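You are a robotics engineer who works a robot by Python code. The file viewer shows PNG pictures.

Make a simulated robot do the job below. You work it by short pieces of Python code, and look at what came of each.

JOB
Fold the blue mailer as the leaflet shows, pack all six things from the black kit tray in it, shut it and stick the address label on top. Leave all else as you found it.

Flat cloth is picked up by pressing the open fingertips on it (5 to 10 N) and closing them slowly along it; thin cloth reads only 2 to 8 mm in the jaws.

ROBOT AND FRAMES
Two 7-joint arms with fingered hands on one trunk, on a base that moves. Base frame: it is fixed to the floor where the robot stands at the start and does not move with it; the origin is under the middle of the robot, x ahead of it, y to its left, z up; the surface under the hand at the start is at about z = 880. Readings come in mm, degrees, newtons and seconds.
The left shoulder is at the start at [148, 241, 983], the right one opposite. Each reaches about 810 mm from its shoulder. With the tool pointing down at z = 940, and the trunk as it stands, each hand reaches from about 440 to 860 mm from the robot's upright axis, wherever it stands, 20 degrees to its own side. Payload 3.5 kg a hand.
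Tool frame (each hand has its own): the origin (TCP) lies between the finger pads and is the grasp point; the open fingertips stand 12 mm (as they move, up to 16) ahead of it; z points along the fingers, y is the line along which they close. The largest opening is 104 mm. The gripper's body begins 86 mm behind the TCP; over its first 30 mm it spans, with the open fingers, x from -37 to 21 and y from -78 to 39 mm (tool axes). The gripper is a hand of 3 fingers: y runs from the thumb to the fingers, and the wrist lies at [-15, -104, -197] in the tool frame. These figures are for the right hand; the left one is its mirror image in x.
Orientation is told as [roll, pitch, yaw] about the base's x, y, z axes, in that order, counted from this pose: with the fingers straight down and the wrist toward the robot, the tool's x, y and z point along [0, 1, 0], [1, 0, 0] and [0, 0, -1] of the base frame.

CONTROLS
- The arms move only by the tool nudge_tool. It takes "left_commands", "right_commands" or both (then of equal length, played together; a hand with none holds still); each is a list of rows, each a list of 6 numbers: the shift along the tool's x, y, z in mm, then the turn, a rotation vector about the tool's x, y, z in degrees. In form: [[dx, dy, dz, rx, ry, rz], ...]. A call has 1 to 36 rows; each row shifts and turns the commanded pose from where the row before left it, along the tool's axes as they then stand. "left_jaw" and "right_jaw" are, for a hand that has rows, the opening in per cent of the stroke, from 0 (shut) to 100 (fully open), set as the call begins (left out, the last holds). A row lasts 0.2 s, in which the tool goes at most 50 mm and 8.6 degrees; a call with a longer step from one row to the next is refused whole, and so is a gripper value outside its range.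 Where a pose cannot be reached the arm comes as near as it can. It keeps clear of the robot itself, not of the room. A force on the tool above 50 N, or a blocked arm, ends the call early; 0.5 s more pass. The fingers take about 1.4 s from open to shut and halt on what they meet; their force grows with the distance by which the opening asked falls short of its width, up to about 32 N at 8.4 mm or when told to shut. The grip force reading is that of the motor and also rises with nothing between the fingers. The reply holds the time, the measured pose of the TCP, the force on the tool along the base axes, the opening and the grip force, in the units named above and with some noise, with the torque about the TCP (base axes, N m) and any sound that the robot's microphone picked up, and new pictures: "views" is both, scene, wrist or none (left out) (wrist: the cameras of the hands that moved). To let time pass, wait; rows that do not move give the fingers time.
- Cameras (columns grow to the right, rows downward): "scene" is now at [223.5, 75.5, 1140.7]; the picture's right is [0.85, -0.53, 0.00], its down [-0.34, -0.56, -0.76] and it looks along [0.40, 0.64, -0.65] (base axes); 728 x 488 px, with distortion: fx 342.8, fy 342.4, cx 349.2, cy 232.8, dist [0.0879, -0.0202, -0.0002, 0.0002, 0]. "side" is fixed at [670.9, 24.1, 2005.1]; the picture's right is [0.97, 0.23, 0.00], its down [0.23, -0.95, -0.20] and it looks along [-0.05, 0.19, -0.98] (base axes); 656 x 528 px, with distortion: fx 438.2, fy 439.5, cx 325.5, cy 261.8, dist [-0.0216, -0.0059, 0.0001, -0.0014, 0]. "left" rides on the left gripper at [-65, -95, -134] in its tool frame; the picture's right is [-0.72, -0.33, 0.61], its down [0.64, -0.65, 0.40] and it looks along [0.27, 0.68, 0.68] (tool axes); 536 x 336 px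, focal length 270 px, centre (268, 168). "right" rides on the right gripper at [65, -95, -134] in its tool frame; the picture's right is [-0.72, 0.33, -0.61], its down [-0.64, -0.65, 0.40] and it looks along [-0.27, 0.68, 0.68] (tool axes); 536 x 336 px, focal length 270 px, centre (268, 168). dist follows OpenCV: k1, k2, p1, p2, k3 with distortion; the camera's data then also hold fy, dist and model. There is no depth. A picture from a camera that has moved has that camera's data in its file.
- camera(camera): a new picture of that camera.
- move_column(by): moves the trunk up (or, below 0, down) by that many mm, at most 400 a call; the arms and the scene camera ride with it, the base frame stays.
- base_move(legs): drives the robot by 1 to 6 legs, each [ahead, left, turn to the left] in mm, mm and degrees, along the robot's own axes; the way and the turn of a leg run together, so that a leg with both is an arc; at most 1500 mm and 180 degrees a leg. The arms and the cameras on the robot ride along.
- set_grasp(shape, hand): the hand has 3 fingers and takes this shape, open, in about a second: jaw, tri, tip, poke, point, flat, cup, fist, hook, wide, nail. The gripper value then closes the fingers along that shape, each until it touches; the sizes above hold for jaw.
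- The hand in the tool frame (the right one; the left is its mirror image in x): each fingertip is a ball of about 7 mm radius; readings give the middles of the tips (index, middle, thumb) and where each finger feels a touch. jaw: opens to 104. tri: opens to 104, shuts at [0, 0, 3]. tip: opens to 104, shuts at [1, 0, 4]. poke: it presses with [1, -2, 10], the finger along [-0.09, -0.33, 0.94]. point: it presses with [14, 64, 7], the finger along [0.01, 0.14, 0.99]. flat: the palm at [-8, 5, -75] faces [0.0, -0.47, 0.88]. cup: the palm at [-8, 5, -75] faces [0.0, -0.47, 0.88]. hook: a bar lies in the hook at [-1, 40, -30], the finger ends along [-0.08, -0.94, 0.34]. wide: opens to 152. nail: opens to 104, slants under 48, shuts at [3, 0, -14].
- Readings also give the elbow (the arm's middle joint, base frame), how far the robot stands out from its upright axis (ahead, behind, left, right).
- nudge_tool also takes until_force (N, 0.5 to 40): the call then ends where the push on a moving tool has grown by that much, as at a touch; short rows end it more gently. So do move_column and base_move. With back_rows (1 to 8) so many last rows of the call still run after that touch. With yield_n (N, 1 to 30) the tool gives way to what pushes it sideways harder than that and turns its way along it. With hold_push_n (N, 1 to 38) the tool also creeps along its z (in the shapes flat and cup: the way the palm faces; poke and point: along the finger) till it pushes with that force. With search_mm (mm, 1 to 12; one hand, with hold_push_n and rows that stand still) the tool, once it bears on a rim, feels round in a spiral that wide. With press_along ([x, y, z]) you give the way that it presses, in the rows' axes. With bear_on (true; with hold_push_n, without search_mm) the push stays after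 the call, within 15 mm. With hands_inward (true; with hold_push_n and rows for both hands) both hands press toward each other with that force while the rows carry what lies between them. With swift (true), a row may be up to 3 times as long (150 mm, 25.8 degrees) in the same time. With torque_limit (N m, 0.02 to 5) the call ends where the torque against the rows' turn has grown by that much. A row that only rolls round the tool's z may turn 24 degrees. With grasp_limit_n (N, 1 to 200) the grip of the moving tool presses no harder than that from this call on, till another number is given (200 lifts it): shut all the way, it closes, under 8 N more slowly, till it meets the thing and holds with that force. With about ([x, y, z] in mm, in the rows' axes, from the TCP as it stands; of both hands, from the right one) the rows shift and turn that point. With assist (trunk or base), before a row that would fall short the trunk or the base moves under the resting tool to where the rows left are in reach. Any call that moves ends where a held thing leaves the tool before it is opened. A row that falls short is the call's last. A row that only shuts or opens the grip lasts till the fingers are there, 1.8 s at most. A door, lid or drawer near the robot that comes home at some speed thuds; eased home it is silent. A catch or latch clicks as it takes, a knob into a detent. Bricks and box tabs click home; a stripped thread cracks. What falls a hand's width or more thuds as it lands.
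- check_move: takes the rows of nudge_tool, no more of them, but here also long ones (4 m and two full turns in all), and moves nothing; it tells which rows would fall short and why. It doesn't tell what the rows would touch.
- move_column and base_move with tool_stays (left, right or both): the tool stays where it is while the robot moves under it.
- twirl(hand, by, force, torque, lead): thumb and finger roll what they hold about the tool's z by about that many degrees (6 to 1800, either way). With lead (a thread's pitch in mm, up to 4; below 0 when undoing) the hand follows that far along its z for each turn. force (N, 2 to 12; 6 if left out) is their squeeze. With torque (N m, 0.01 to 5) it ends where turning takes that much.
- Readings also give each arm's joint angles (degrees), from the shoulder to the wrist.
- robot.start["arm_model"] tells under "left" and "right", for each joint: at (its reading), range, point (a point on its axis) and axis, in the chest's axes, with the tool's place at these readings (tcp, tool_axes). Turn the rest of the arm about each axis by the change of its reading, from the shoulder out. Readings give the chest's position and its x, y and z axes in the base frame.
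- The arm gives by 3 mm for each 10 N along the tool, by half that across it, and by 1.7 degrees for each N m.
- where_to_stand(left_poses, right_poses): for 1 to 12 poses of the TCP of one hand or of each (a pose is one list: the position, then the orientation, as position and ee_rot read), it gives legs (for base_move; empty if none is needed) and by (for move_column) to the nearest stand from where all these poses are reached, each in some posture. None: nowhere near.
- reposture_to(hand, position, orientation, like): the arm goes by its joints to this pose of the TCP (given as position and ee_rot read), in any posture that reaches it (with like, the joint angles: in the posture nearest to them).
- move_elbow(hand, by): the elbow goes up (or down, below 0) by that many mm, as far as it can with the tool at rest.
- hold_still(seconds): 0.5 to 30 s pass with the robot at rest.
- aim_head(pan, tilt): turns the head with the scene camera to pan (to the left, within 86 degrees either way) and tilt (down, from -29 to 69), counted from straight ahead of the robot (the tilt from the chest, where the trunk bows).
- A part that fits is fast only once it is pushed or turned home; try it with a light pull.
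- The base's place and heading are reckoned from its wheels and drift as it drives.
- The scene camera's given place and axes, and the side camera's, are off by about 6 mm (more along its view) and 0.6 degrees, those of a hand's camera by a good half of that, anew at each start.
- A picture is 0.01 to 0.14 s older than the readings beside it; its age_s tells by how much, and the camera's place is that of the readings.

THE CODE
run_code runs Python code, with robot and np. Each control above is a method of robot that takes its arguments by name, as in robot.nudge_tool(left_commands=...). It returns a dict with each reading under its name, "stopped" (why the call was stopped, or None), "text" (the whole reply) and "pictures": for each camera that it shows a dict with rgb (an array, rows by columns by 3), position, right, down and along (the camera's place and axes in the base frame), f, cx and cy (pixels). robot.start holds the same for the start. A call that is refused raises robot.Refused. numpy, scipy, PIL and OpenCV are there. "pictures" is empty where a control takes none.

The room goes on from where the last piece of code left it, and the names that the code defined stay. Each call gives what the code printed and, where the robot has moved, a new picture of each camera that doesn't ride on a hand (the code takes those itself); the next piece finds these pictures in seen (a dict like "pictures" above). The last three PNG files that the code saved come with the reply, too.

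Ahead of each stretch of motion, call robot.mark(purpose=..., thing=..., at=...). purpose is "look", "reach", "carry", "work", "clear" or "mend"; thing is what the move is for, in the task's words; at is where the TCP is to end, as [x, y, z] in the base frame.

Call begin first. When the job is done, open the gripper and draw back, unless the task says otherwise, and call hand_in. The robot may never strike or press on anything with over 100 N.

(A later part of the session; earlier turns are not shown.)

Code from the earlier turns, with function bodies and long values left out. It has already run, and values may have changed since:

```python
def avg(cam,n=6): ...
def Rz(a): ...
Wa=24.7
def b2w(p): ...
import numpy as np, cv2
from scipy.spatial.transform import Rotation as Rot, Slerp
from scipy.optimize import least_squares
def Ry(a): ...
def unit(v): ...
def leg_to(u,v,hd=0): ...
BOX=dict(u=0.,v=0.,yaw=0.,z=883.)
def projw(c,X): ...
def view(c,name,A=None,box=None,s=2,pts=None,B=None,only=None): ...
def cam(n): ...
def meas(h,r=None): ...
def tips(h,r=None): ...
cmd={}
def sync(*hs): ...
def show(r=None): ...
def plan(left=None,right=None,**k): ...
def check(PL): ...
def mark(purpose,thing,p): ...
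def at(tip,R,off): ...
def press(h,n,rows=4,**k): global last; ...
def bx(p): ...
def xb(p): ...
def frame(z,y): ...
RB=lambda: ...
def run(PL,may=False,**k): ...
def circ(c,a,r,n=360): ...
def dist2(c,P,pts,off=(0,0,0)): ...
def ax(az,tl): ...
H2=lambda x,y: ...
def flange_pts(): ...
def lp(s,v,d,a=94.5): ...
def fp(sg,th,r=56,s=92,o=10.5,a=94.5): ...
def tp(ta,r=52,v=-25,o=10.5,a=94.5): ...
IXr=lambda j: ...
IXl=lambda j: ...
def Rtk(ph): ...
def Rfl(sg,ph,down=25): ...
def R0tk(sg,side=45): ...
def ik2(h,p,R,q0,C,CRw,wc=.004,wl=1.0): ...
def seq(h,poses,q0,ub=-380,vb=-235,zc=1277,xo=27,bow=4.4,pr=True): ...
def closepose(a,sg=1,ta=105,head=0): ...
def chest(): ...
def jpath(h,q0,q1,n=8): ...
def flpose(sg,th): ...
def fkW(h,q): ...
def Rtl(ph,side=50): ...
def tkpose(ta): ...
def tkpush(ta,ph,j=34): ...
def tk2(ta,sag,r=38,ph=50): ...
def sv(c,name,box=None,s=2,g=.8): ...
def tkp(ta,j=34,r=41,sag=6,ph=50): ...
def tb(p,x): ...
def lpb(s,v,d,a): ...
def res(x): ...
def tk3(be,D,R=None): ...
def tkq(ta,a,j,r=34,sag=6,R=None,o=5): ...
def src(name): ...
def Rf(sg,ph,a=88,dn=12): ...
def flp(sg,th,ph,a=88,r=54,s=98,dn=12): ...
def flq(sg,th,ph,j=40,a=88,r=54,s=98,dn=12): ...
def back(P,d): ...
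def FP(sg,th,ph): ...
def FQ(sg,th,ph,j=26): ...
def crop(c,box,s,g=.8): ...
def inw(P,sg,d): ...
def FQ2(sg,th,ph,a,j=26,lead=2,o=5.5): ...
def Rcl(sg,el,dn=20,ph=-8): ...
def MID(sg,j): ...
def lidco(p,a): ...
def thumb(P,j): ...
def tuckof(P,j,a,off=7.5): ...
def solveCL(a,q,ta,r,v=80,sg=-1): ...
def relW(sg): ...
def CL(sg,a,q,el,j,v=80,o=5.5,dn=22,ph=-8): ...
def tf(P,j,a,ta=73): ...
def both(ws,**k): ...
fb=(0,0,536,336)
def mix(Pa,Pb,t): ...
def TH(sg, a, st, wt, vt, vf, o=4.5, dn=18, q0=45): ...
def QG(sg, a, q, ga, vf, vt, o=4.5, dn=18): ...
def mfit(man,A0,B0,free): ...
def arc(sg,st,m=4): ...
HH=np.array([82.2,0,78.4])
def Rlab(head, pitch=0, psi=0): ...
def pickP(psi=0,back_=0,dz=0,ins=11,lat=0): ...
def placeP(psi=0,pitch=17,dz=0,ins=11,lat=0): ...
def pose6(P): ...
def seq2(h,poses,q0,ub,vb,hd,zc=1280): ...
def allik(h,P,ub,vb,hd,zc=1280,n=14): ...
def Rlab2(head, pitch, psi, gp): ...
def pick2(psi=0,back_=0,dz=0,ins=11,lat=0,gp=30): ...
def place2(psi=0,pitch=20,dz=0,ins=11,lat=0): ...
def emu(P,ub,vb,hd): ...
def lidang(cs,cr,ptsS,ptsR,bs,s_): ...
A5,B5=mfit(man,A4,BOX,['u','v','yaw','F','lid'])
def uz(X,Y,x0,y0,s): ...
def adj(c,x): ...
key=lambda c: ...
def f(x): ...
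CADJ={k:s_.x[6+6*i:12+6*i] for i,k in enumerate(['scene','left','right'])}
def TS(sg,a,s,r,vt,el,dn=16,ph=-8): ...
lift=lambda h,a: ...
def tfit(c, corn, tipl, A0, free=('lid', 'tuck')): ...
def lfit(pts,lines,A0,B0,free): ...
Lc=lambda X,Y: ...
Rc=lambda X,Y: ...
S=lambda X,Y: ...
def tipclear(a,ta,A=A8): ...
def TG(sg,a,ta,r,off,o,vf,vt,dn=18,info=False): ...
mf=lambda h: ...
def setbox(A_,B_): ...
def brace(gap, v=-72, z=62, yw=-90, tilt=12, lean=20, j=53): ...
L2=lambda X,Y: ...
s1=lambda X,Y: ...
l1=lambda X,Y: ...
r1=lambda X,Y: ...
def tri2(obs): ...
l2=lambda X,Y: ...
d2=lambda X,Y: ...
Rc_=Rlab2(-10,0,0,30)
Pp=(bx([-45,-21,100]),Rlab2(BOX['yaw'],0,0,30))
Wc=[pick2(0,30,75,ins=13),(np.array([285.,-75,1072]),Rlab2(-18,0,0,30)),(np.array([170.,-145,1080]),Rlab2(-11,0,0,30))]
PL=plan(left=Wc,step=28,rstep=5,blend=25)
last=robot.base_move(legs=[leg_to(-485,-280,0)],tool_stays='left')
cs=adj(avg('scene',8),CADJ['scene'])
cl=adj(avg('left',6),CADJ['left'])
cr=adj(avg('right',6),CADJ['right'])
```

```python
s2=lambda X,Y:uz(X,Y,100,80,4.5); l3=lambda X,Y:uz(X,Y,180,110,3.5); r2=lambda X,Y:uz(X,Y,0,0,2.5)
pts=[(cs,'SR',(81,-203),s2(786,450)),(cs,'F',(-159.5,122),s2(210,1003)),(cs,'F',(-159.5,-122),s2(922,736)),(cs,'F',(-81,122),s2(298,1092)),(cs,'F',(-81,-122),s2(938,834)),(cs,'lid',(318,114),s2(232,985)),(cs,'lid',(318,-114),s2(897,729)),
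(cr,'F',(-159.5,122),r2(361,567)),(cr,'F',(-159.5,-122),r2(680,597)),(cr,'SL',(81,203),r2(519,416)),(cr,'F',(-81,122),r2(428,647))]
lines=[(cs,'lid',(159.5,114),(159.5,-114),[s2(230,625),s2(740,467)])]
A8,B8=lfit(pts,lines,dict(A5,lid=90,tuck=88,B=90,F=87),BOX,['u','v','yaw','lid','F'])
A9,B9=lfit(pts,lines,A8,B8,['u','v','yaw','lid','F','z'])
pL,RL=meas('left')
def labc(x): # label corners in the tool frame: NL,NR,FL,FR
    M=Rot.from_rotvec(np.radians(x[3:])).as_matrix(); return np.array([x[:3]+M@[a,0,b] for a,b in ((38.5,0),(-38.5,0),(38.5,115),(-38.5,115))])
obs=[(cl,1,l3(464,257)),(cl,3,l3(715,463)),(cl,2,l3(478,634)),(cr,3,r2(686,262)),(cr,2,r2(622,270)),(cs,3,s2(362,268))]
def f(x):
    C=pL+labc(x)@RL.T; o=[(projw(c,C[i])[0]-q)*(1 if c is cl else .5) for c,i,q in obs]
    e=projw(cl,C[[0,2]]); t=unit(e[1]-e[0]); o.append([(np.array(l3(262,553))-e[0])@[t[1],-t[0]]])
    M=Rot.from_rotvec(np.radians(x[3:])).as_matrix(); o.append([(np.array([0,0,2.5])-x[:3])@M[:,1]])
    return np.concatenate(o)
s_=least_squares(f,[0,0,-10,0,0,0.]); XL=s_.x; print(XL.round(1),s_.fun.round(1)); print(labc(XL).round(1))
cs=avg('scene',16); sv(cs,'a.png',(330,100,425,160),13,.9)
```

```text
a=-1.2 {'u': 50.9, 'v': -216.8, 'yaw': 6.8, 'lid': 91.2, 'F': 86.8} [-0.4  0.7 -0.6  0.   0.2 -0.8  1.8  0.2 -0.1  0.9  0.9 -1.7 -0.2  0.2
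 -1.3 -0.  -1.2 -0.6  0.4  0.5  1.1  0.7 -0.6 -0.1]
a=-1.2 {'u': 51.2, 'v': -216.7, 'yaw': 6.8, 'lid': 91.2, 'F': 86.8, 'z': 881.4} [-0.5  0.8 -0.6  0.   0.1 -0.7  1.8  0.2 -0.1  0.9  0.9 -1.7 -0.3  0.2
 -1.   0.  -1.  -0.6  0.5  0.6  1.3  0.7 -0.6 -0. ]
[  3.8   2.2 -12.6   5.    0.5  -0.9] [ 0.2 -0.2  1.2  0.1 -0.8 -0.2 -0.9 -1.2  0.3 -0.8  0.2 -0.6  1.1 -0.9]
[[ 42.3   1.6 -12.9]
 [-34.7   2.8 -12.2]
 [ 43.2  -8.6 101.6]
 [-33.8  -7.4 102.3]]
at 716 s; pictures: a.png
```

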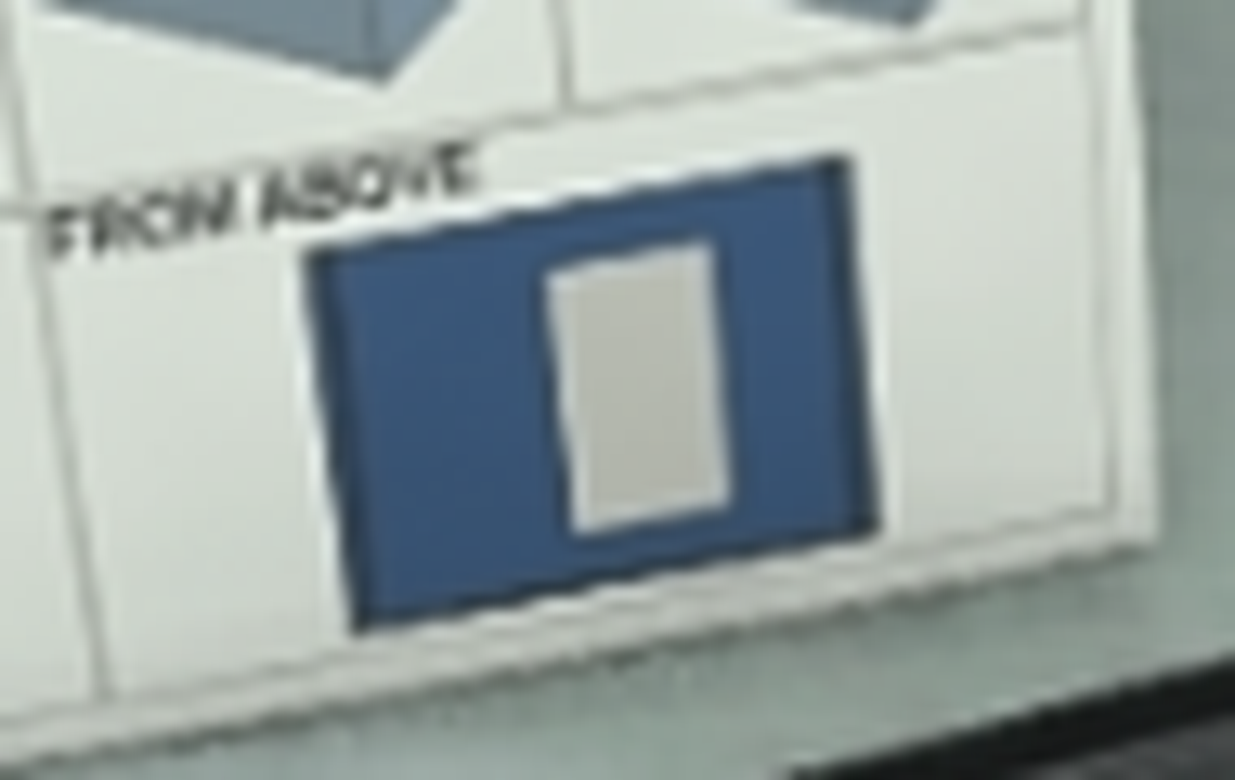

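```python
BOX.update(u=51.,v=-216.7,yaw=6.8,z=881.6); HH[:]=[81,0,78.5]
PV=np.array([3.8+.15,0.9,2.4])   # pivot on the label's centre line, tool frame
LZ=79.6; LV=-20.5
def LP(tilt,pitch,dz=0,du=0,dv=0):
    t=np.radians(tilt); R=Rlab2(BOX['yaw']-.4,0,0,pitch); return at(bx([57-100*np.cos(t)+du,LV+dv,LZ+100*np.sin(t)+dz]),R,PV)
def RP(u,v,dz,yw=52,lean=0):
    R=RB()@Rz(yw)@Ry(-lean)@frame([0,0,-1],[1,0,0]); return at(bx([u,v,LZ+7+dz]),R,[-2,2,4])
P1=LP(27,22,14)
WL=[(np.array([90.,-190,1070]),Rlab2(-2,0,0,27)),LP(27,22,45,5,3),P1]
WR=[(np.array([10.,-380,1060]),mix(cmd['right'],RP(42,-95,70),.45)[1]),RP(42,-95,70)]
PL=plan(left=WL,right=WR,step=24,rstep=6.5,blend=20)
print([ [xb(P[0]+P[1]@c).round(0).tolist() for c in labc(XL)[2:]] for P in PL['left'][::2]])
print(check(PL))
print(check(plan(left=WL+[LP(27,22),LP(10.7,30),LP(10.7,30,4,-30),LP(10.7,30,30,-60)],right=WR+[RP(42,LV,0),RP(-45,LV,0),RP(-45,LV+28,0),RP(45,LV+28,0),RP(45,LV-28,0),RP(-45,LV-28,0)],step=30,rstep=7)))
```

```text
[[[213.0, 75.0, 136.0], [192.0, 1.0, 137.0]], [[183.0, 66.0, 136.0], [166.0, -9.0, 136.0]], [[154.0, 57.0, 135.0], [141.0, -19.0, 136.0]], [[125.0, 47.0, 133.0], [116.0, -29.0, 134.0]], [[98.0, 36.0, 129.0], [93.0, -41.0, 130.0]], [[71.0, 25.0, 124.0], [70.0, -52.0, 125.0]], [[58.0, 19.0, 102.0], [59.0, -58.0, 103.0]]]
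check(14 rows): every row is in reach
True
check(31 rows): every row is in reach
True
at 716 s; pictures: scene, side
```

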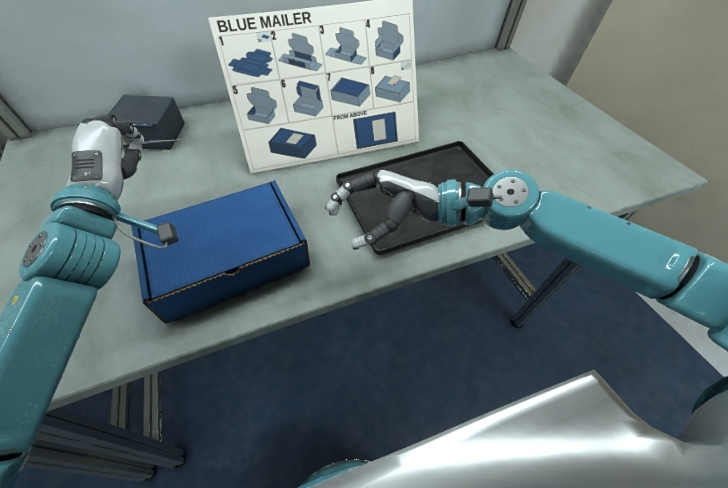

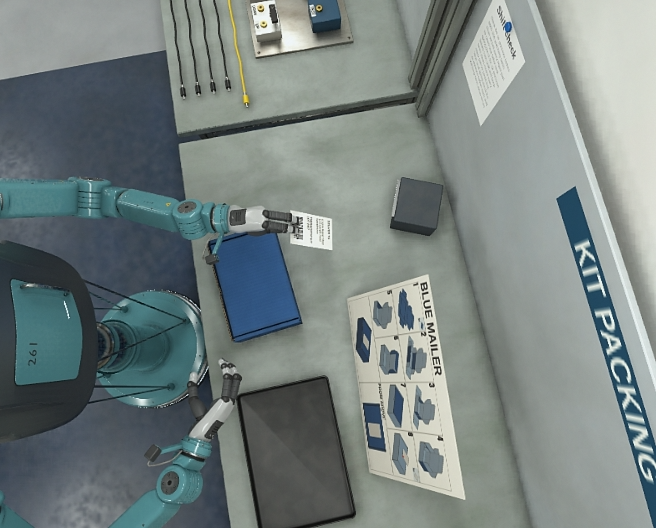

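```python
mark('carry','address label',LP(10.7,30)[0])
run(PL,rj=3)
cs=adj(avg('scene',6),CADJ['scene']); cl=adj(avg('left',4),CADJ['left']); cr=adj(avg('right',4),CADJ['right']); cd=avg('side',6)
pL,RL=meas('left'); C=pL+labc(XL)@RL.T; print([xb(c).round(1) for c in C])
tg=[bx([u,LV+v,LZ]) for u in (-58,57) for v in (-38.5,38.5)]
view(cs,'a.png',A8,(110,130,350,330),5,pts=np.vstack([C,tg]),B=BOX,only=['lid']); view(cr,'c.png',A8,(0,0,536,336),2.5,pts=np.vstack([C,tg]),B=BOX,only=['lid']); sv(cd,'b.png',(180,210,330,360),7,.8)
```

```text
t 718.9 stopped: None
  l [  19.7 -243.1 1020.9] rpy [  0.5 -68.1   6. ] F [-0.4 -0.7 -0.5] w 1.1 g 14.2 q [13, 5, -52, 97, -93, -58, 90] tips [[26, -249, 1024], [23, -233, 1025], [20, -244, 1015]]
  r [ 100.5 -305.2 1043.9] rpy [-0.2  0.  58.9] F [0.2 0.2 0.4] w 2.8 g 0.0 q [74, 17, -62, 69, 72, -67, -15] tips [[101, -294, 1041], [115, -303, 1039], [96, -313, 1041]]
  > left_touch: [[-7.2, -0.1, 1.1], [10.6, -0.3, 2.4], [-0.7, 0.2, 1.8]]
  > left joints allow a turn about the tool's z of: [290.0, -20.0]
  > right joints allow a turn about the tool's z of: [130.0, -40.0]
[array([-45.3,  19.8, 145.7]), array([-44.7, -57.2, 146.3]), array([57.2, 20.3, 93.6]), array([ 57.8, -56.7,  94.2])]
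at 719 s; pictures: scene, side, a.png, c.png, b.png
```

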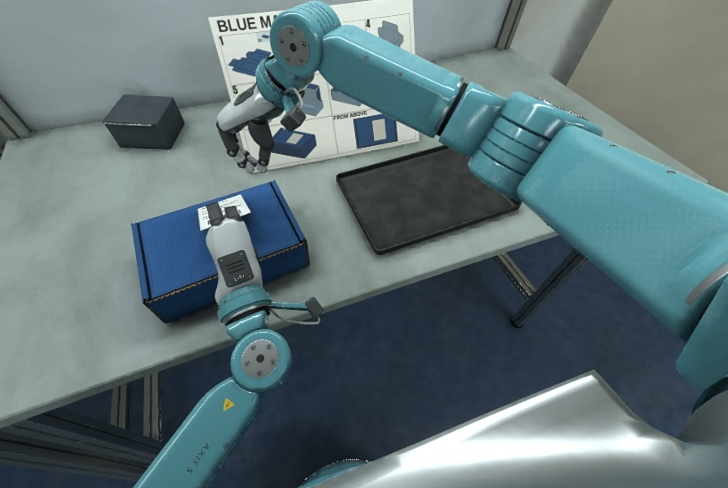

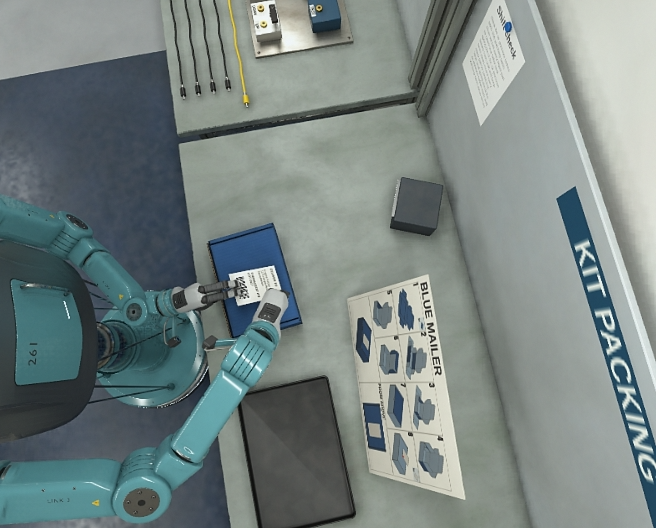

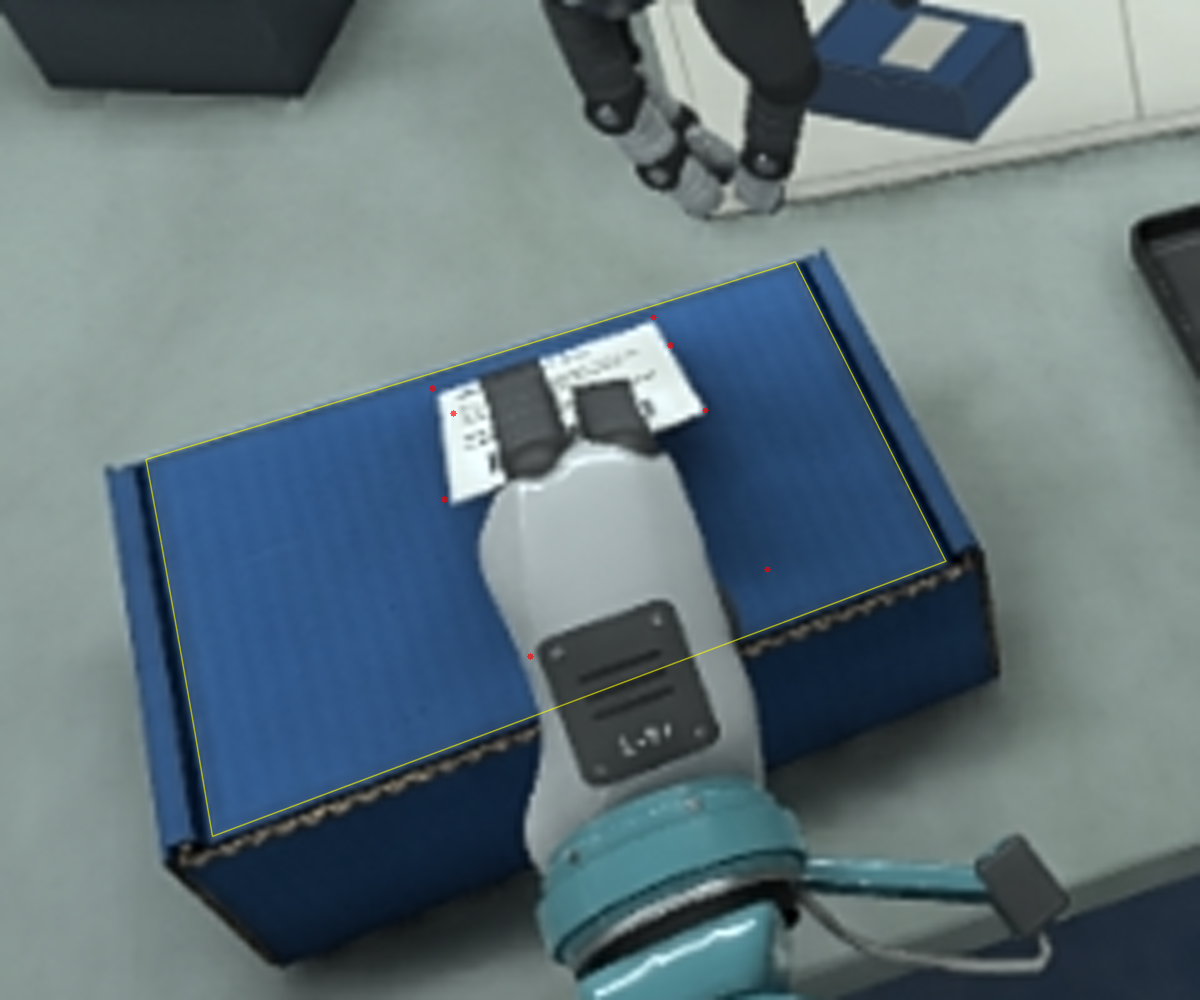

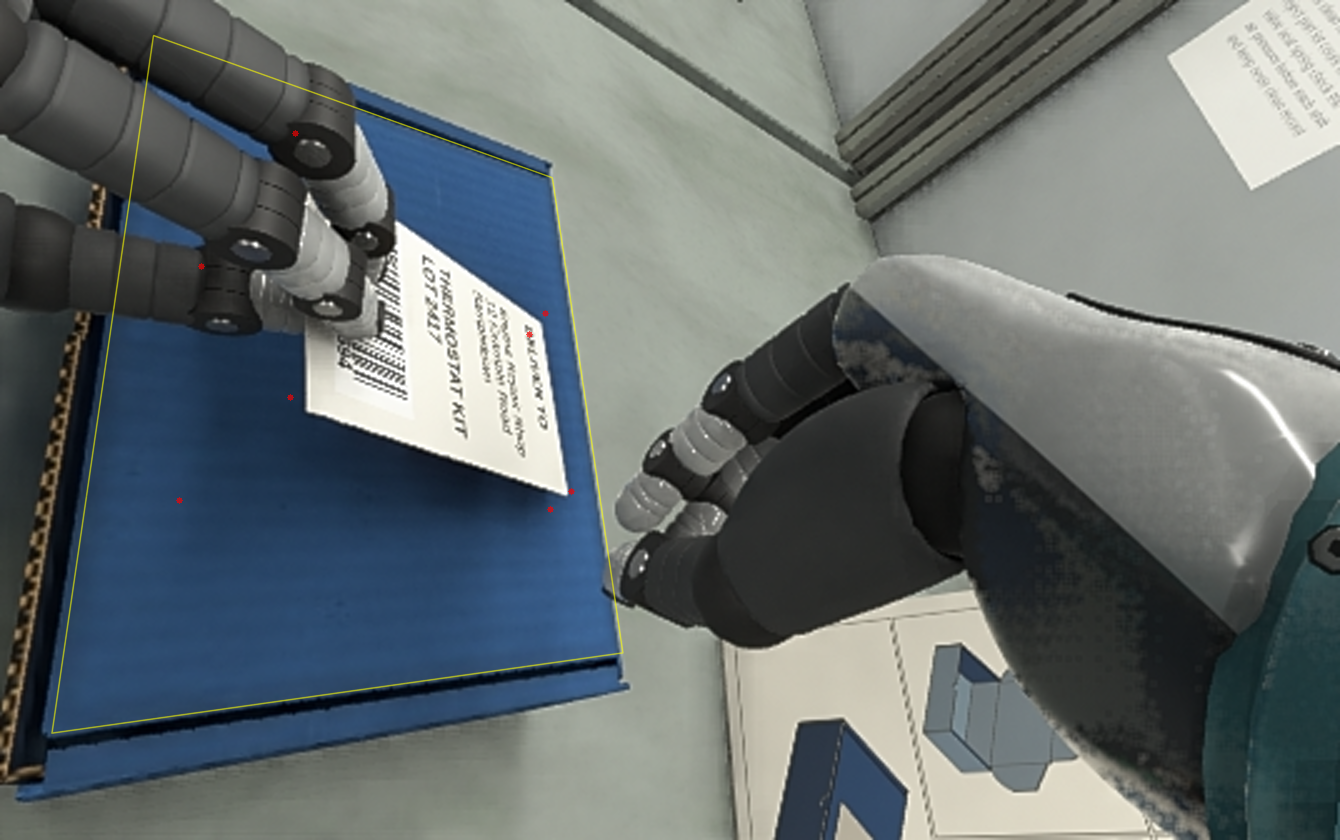

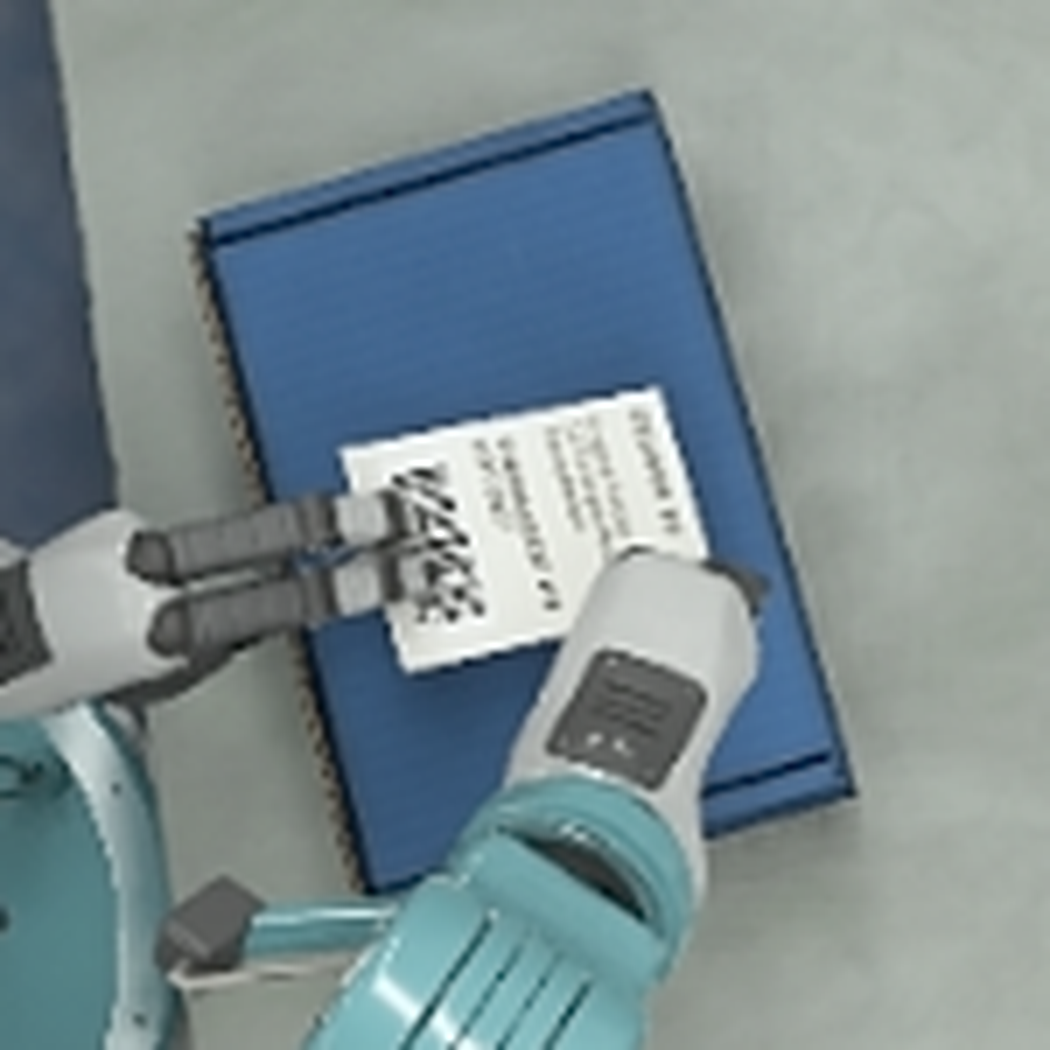

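```python
WL=[LP(27,22,0)]+[LP(t,22+(27-t)/16*8,0,.5) for t in (23,19,15,11.3)]
WR=[RP(43,-45,45),RP(43,LV,18)]
PL=plan(left=WL,right=WR,step=7,rstep=3,blend=0,n=11)
if check(PL):
    mark('carry','address label',WL[-1][0])
    for h in PL: PL[h]=PL[h]+[PL[h][-1]]*2
    run(PL,may=True); print(mf('left').round(2))
    cs=adj(cam('scene'),CADJ['scene']); cl=adj(cam('left'),CADJ['left']); cr=adj(cam('right'),CADJ['right'])
    view(cs,'a.png',A8,(110,130,350,330),5,pts=np.vstack([tg]),B=BOX,only=['lid']); view(cr,'c.png',A8,(0,0,536,336),2.5,pts=np.vstack([tg]),B=BOX,only=['lid']); sv(cl,'b.png',(136,100,536,336),3,.7)
```

```text
check(11 rows): every row is in reach
t 721.6 stopped: None
  l [  12.3 -244.5  981.8] rpy [  0.1 -60.2   6.3] F [-0.7  0.6  0.8] w 0.7 g 13.8 q [10, 4, -50, 96, -87, -57, 86] tips [[19, -251, 985], [17, -234, 985], [11, -246, 975]]
  r [  94.2 -233.2  992.7] rpy [-0.1  0.  58.8] F [-0.   0.1 -0.2] w 2.8 g 0.1 q [71, 5, -65, 60, 66, -60, -13] tips [[94, -222, 989], [108, -231, 988], [89, -241, 989]]
  > left_mean force: [-0.51, -0.24, 0.66]
  > left_touch: [[-7.5, -0.4, 3.3], [10.3, 0.6, 5.9], [-1.8, -2.6, -1.2]]
  > right_mean force: [-0.05, 0.07, 0.21]
  > left joints allow a turn about the tool's z of: [310.0, -10.0]
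  > right joints allow a turn about the tool's z of: [100.0, -30.0]
[-0.56 -0.    0.66]
at 722 s; pictures: scene, side, a.png, c.png, b.png
```

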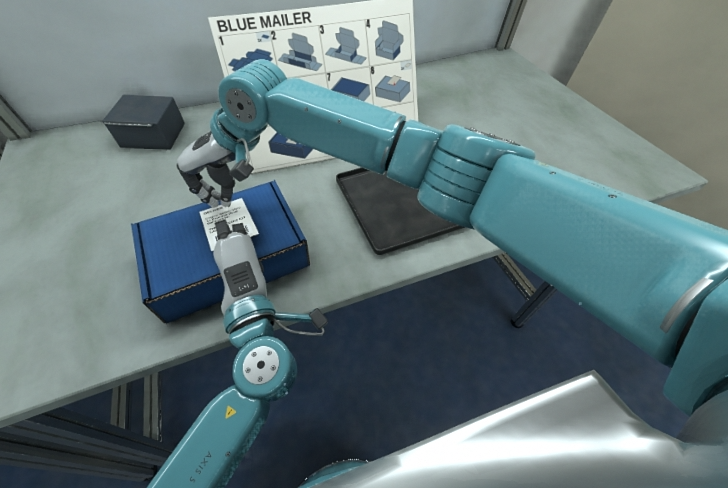

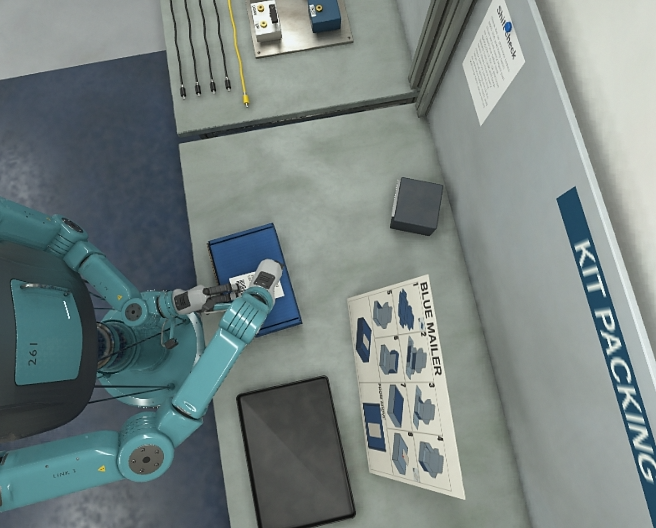

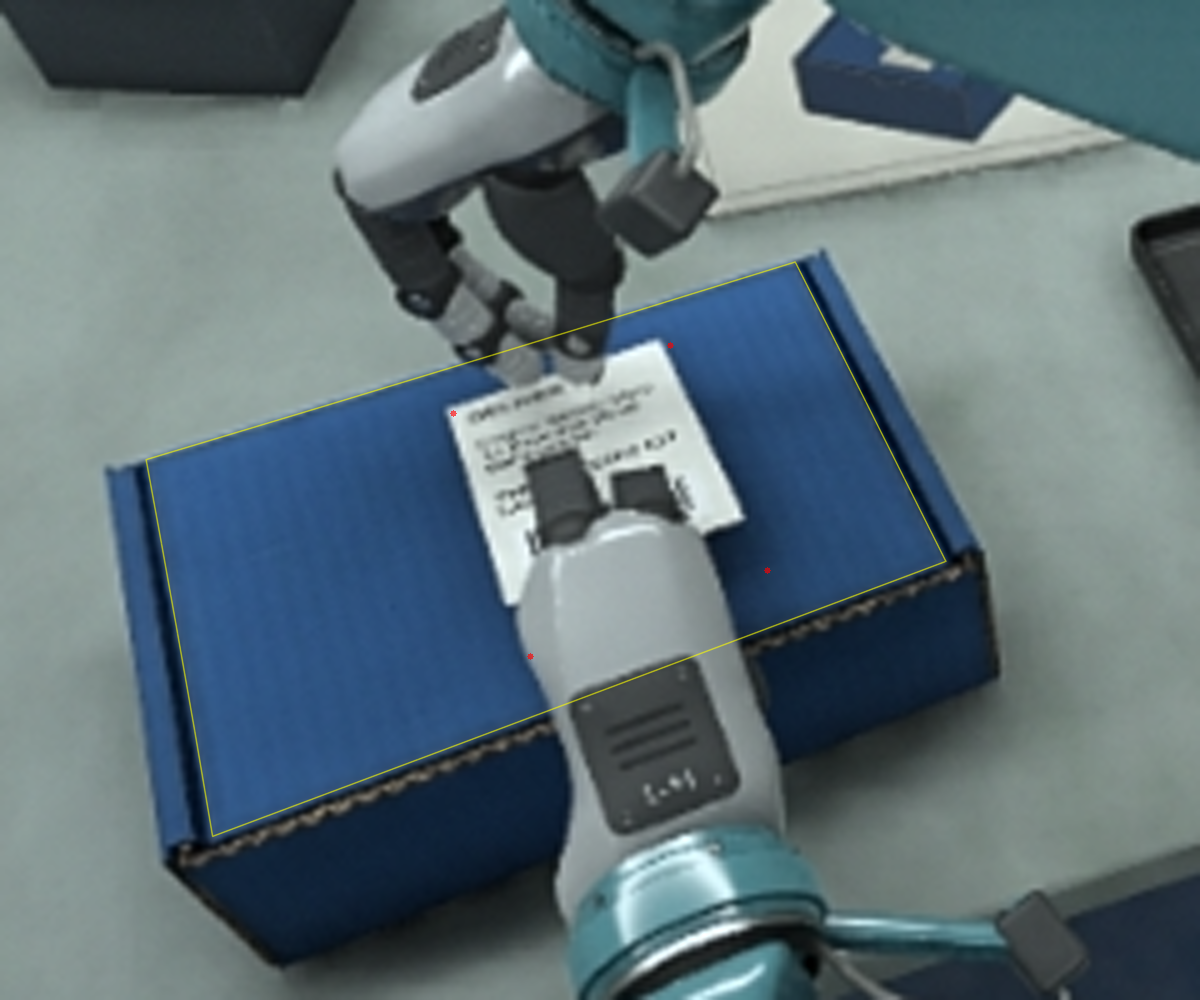

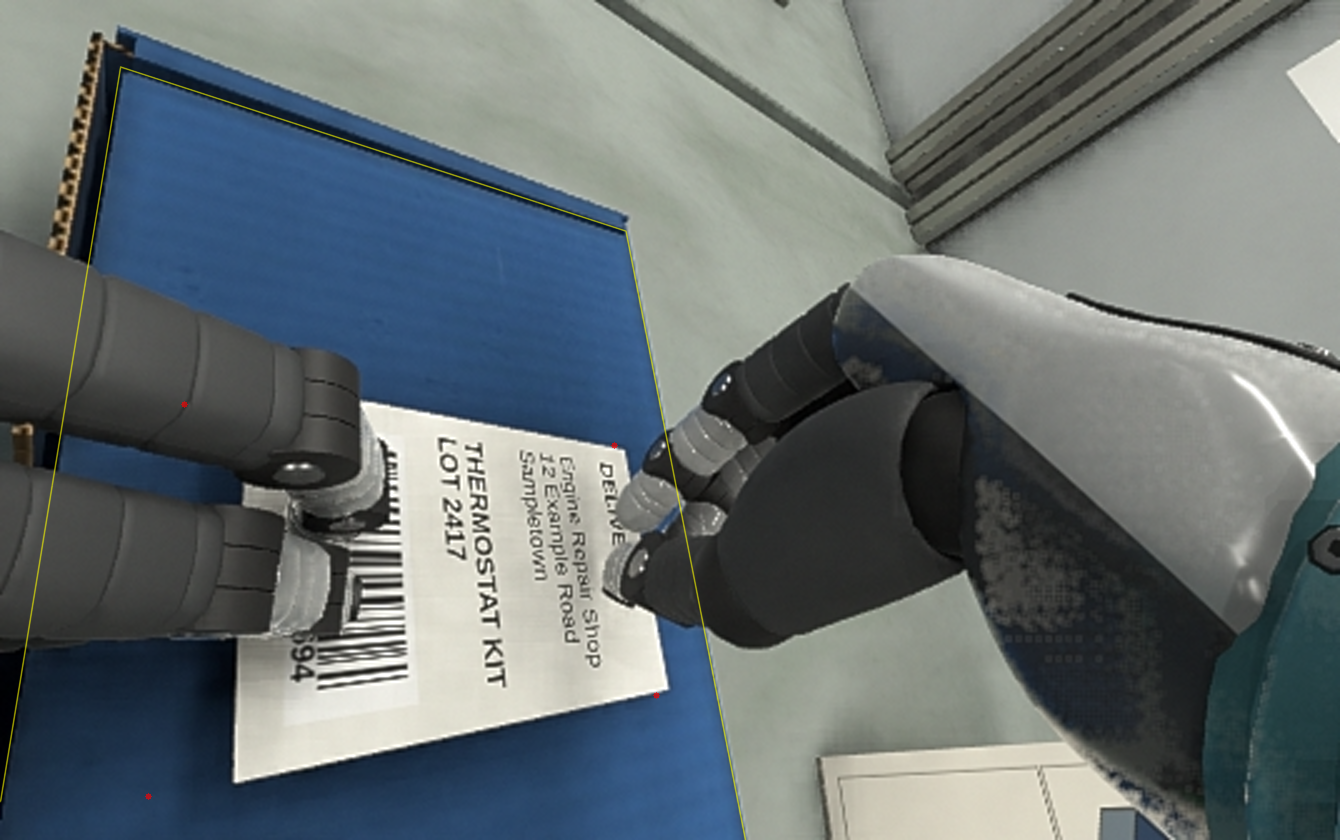

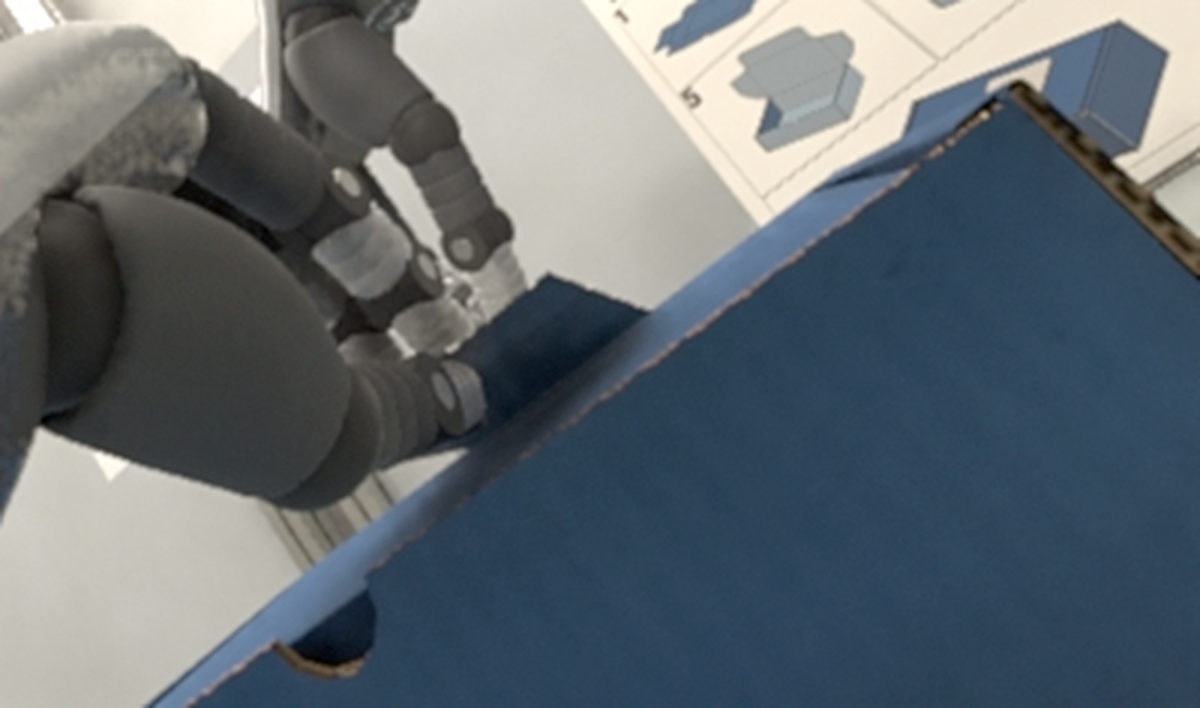

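```python
Pl=LP(11.3,30,-1,-2,-1.2)
PL={'left':[mix(cmd['left'],Pl,.5),Pl,Pl],'right':[RP(41,LV,15),RP(40,LV,12),RP(39,LV,10)]}
mark('work','address label, pinned at its far end',RP(39,LV,3)[0])
run(PL,quiet=True)
PL={'right':[RP(39,LV,z) for z in np.arange(8,-1.1,-1.5)]}
run(PL,until_force=2.5); print([xb(p).round(1) for p in tips('right')])
cr=adj(cam('right'),CADJ['right']); cl=cam('left')
view(cr,'c.png',A8,(0,0,536,336),2.5,pts=np.vstack([tg]),B=BOX,only=['lid']); sv(cl,'b.png',(136,100,536,336),3,.7)
```

```text
t 724.9 stopped: stopped in row 5 (right hand): the force on the tool changed by as much as was asked; the commanded pose now lies on the row's line, as far along as the tool got
  l [   9.7 -246.2  980.9] rpy [ -0.  -60.2   6.2] F [-0.6 -0.3  0.1] w 1.7 g 14.1 q [10, 4, -51, 97, -88, -57, 86] tips [[14, -251, 983], [14, -236, 984], [8, -248, 974]]
  r [  90.2 -233.8  978.2] rpy [-0.1  0.  58.8] F [-0.7  0.7  0.5] w 3.9 g 0.1 q [70, 6, -65, 60, 65, -59, -13] tips [[90, -223, 975], [104, -232, 974], [85, -241, 975]]
  > left_touch: [[-5.1, -0.4, 4.8], [9.7, -0.6, 6.4], [-1.0, -2.4, 1.4]]
  > right_touch: [-, -, [4.4, -12.9, 11.9]]
  > right joints allow a turn about the tool's z of: [100.0, -30.0]
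  > stopped in row 5 (right hand): the force on the tool changed by as much as was asked; the commanded pose now lies on the row's line, as far along as the tool got
[array([ 38.2, -10.8,  93.3]), array([ 51. , -21.5,  92.1]), array([ 31. , -28.6,  93.4])]
at 725 s; pictures: scene, side, c.png, b.png
```

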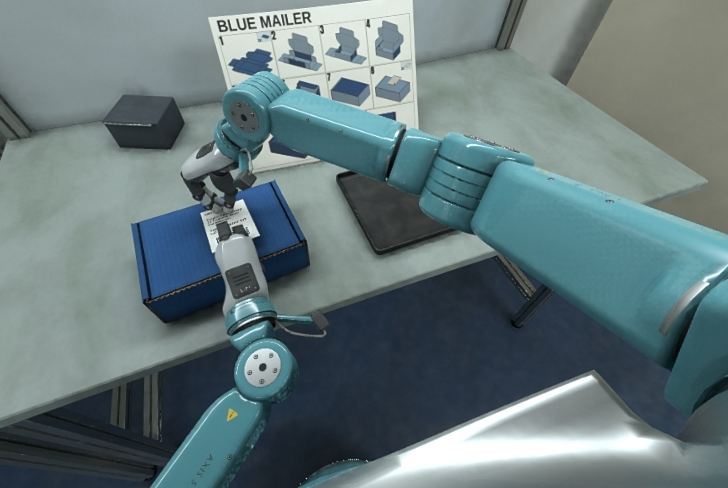

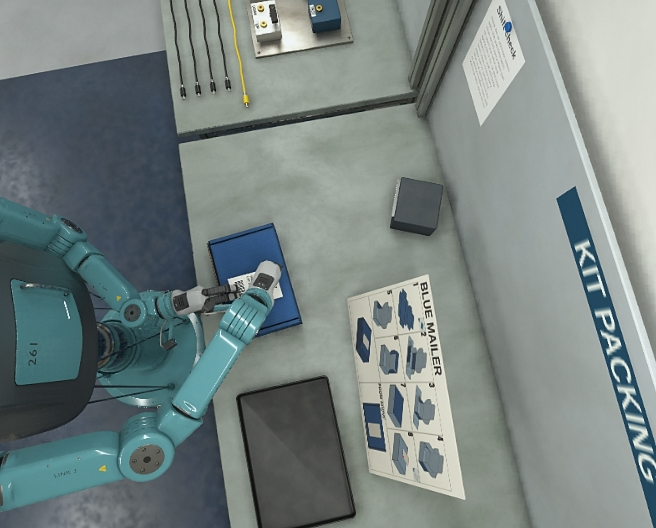

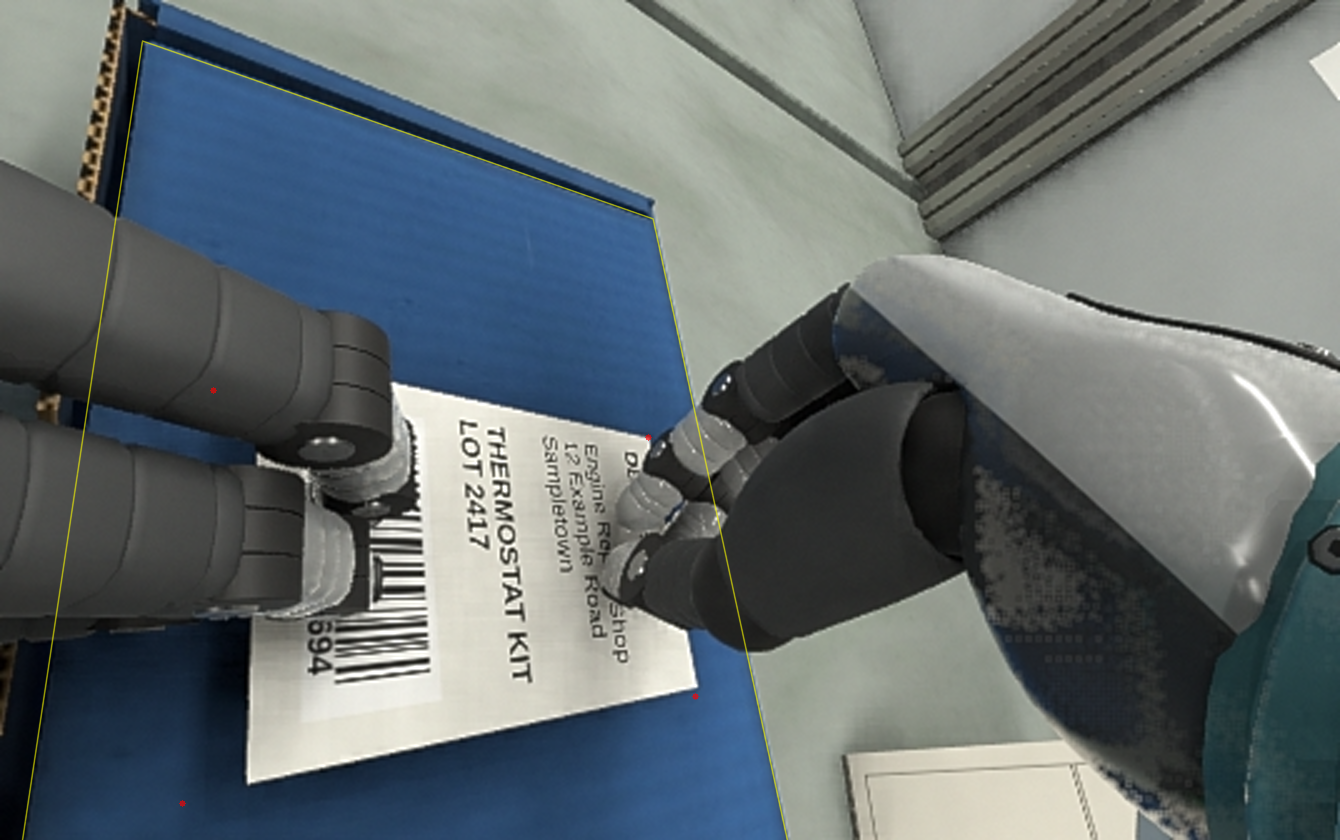

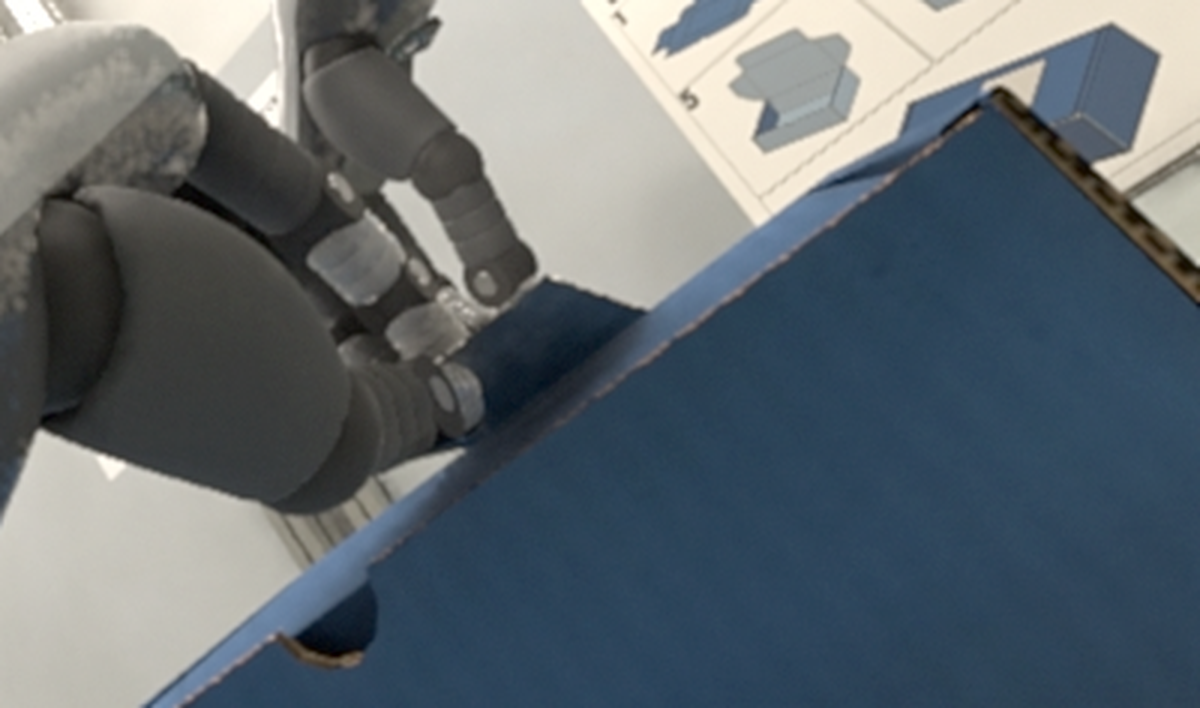

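```python
press('right',3,rows=4)
P0=cmd['left']; off=lambda du,dz:(P0[0]+RB()@[du,0,dz],P0[1])
PL={'left':[off(0,1),off(0,2),off(0,2.5),off(-2,2.5),off(-5,2.5),off(-8,2.2),off(-11,2),off(-14,2),off(-17,2),off(-20,2),off(-23,2),off(-27,2.5),off(-33,4)]}
if check(PL):
    mark('clear','address label',PL['left'][-1][0])
    run(PL,lj=10,may=True); print([xb(p).round(1) for p in tips('right')])
    cr=adj(cam('right'),CADJ['right']); cl=cam('left')
    view(cr,'c.png',A8,(0,0,536,336),2.5,pts=np.vstack([tg]),B=BOX,only=['lid']); sv(cl,'b.png',(136,100,536,336),3,.7)
```

```text
t 726.1 stopped: None
  l [   9.7 -246.2  980.9] rpy [ -0.  -60.2   6.2] F [-0.2 -0.6 -0.9] w 1.6 g 13.9 q [10, 4, -51, 96, -88, -57, 86] tips [[14, -251, 983], [14, -236, 984], [8, -247, 974]]
  r [  90.1 -233.4  978.5] rpy [-0.1  0.  58.8] F [-0.4  0.1  2.9] w 1.7 g 0.1 q [70, 6, -65, 60, 65, -59, -13] tips [[90, -223, 975], [104, -232, 974], [85, -241, 975]]
  > left_mean force: [0.19, -0.05, -0.51]
  > left_touch: [[-5.0, -0.1, 3.7], [11.5, 0.0, 5.4], [-0.6, -2.1, 1.3]]
  > right_mean force: [-0.45, 0.05, 3.15]
  > right_still pressing with: 3
  > right_touch: [-, -, [3.0, -13.8, 13.1]]
  > right joints allow a turn about the tool's z of: [100.0, -30.0]
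check(13 rows): every row is in reach
t 729.5 stopped: None
  l [ -22.9 -250.6  984.6] rpy [  0.  -60.2   6.3] F [-0.6  0.7 -0.3] w 9.6 g 0.1 q [6, 4, -53, 101, -90, -59, 84] tips [[-13, -256, 992], [-15, -239, 994], [-27, -251, 971]]
  r [  91.1 -233.4  974.1] rpy [-0.1  0.  58.8] F [ 0.   0.3 -0.1] w 2.6 g 0.1 q [69, 6, -65, 60, 65, -58, -13] tips [[91, -223, 971], [105, -232, 970], [86, -241, 971]]
  > right_still pressing with: 3
  > left joints allow a turn about the tool's z of: [290.0, -10.0]
[array([ 39.2, -10.6,  89.2]), array([ 52. , -21.3,  88. ]), array([ 32. , -28.3,  89.3])]
at 729 s; pictures: scene, side, c.png, b.png
```

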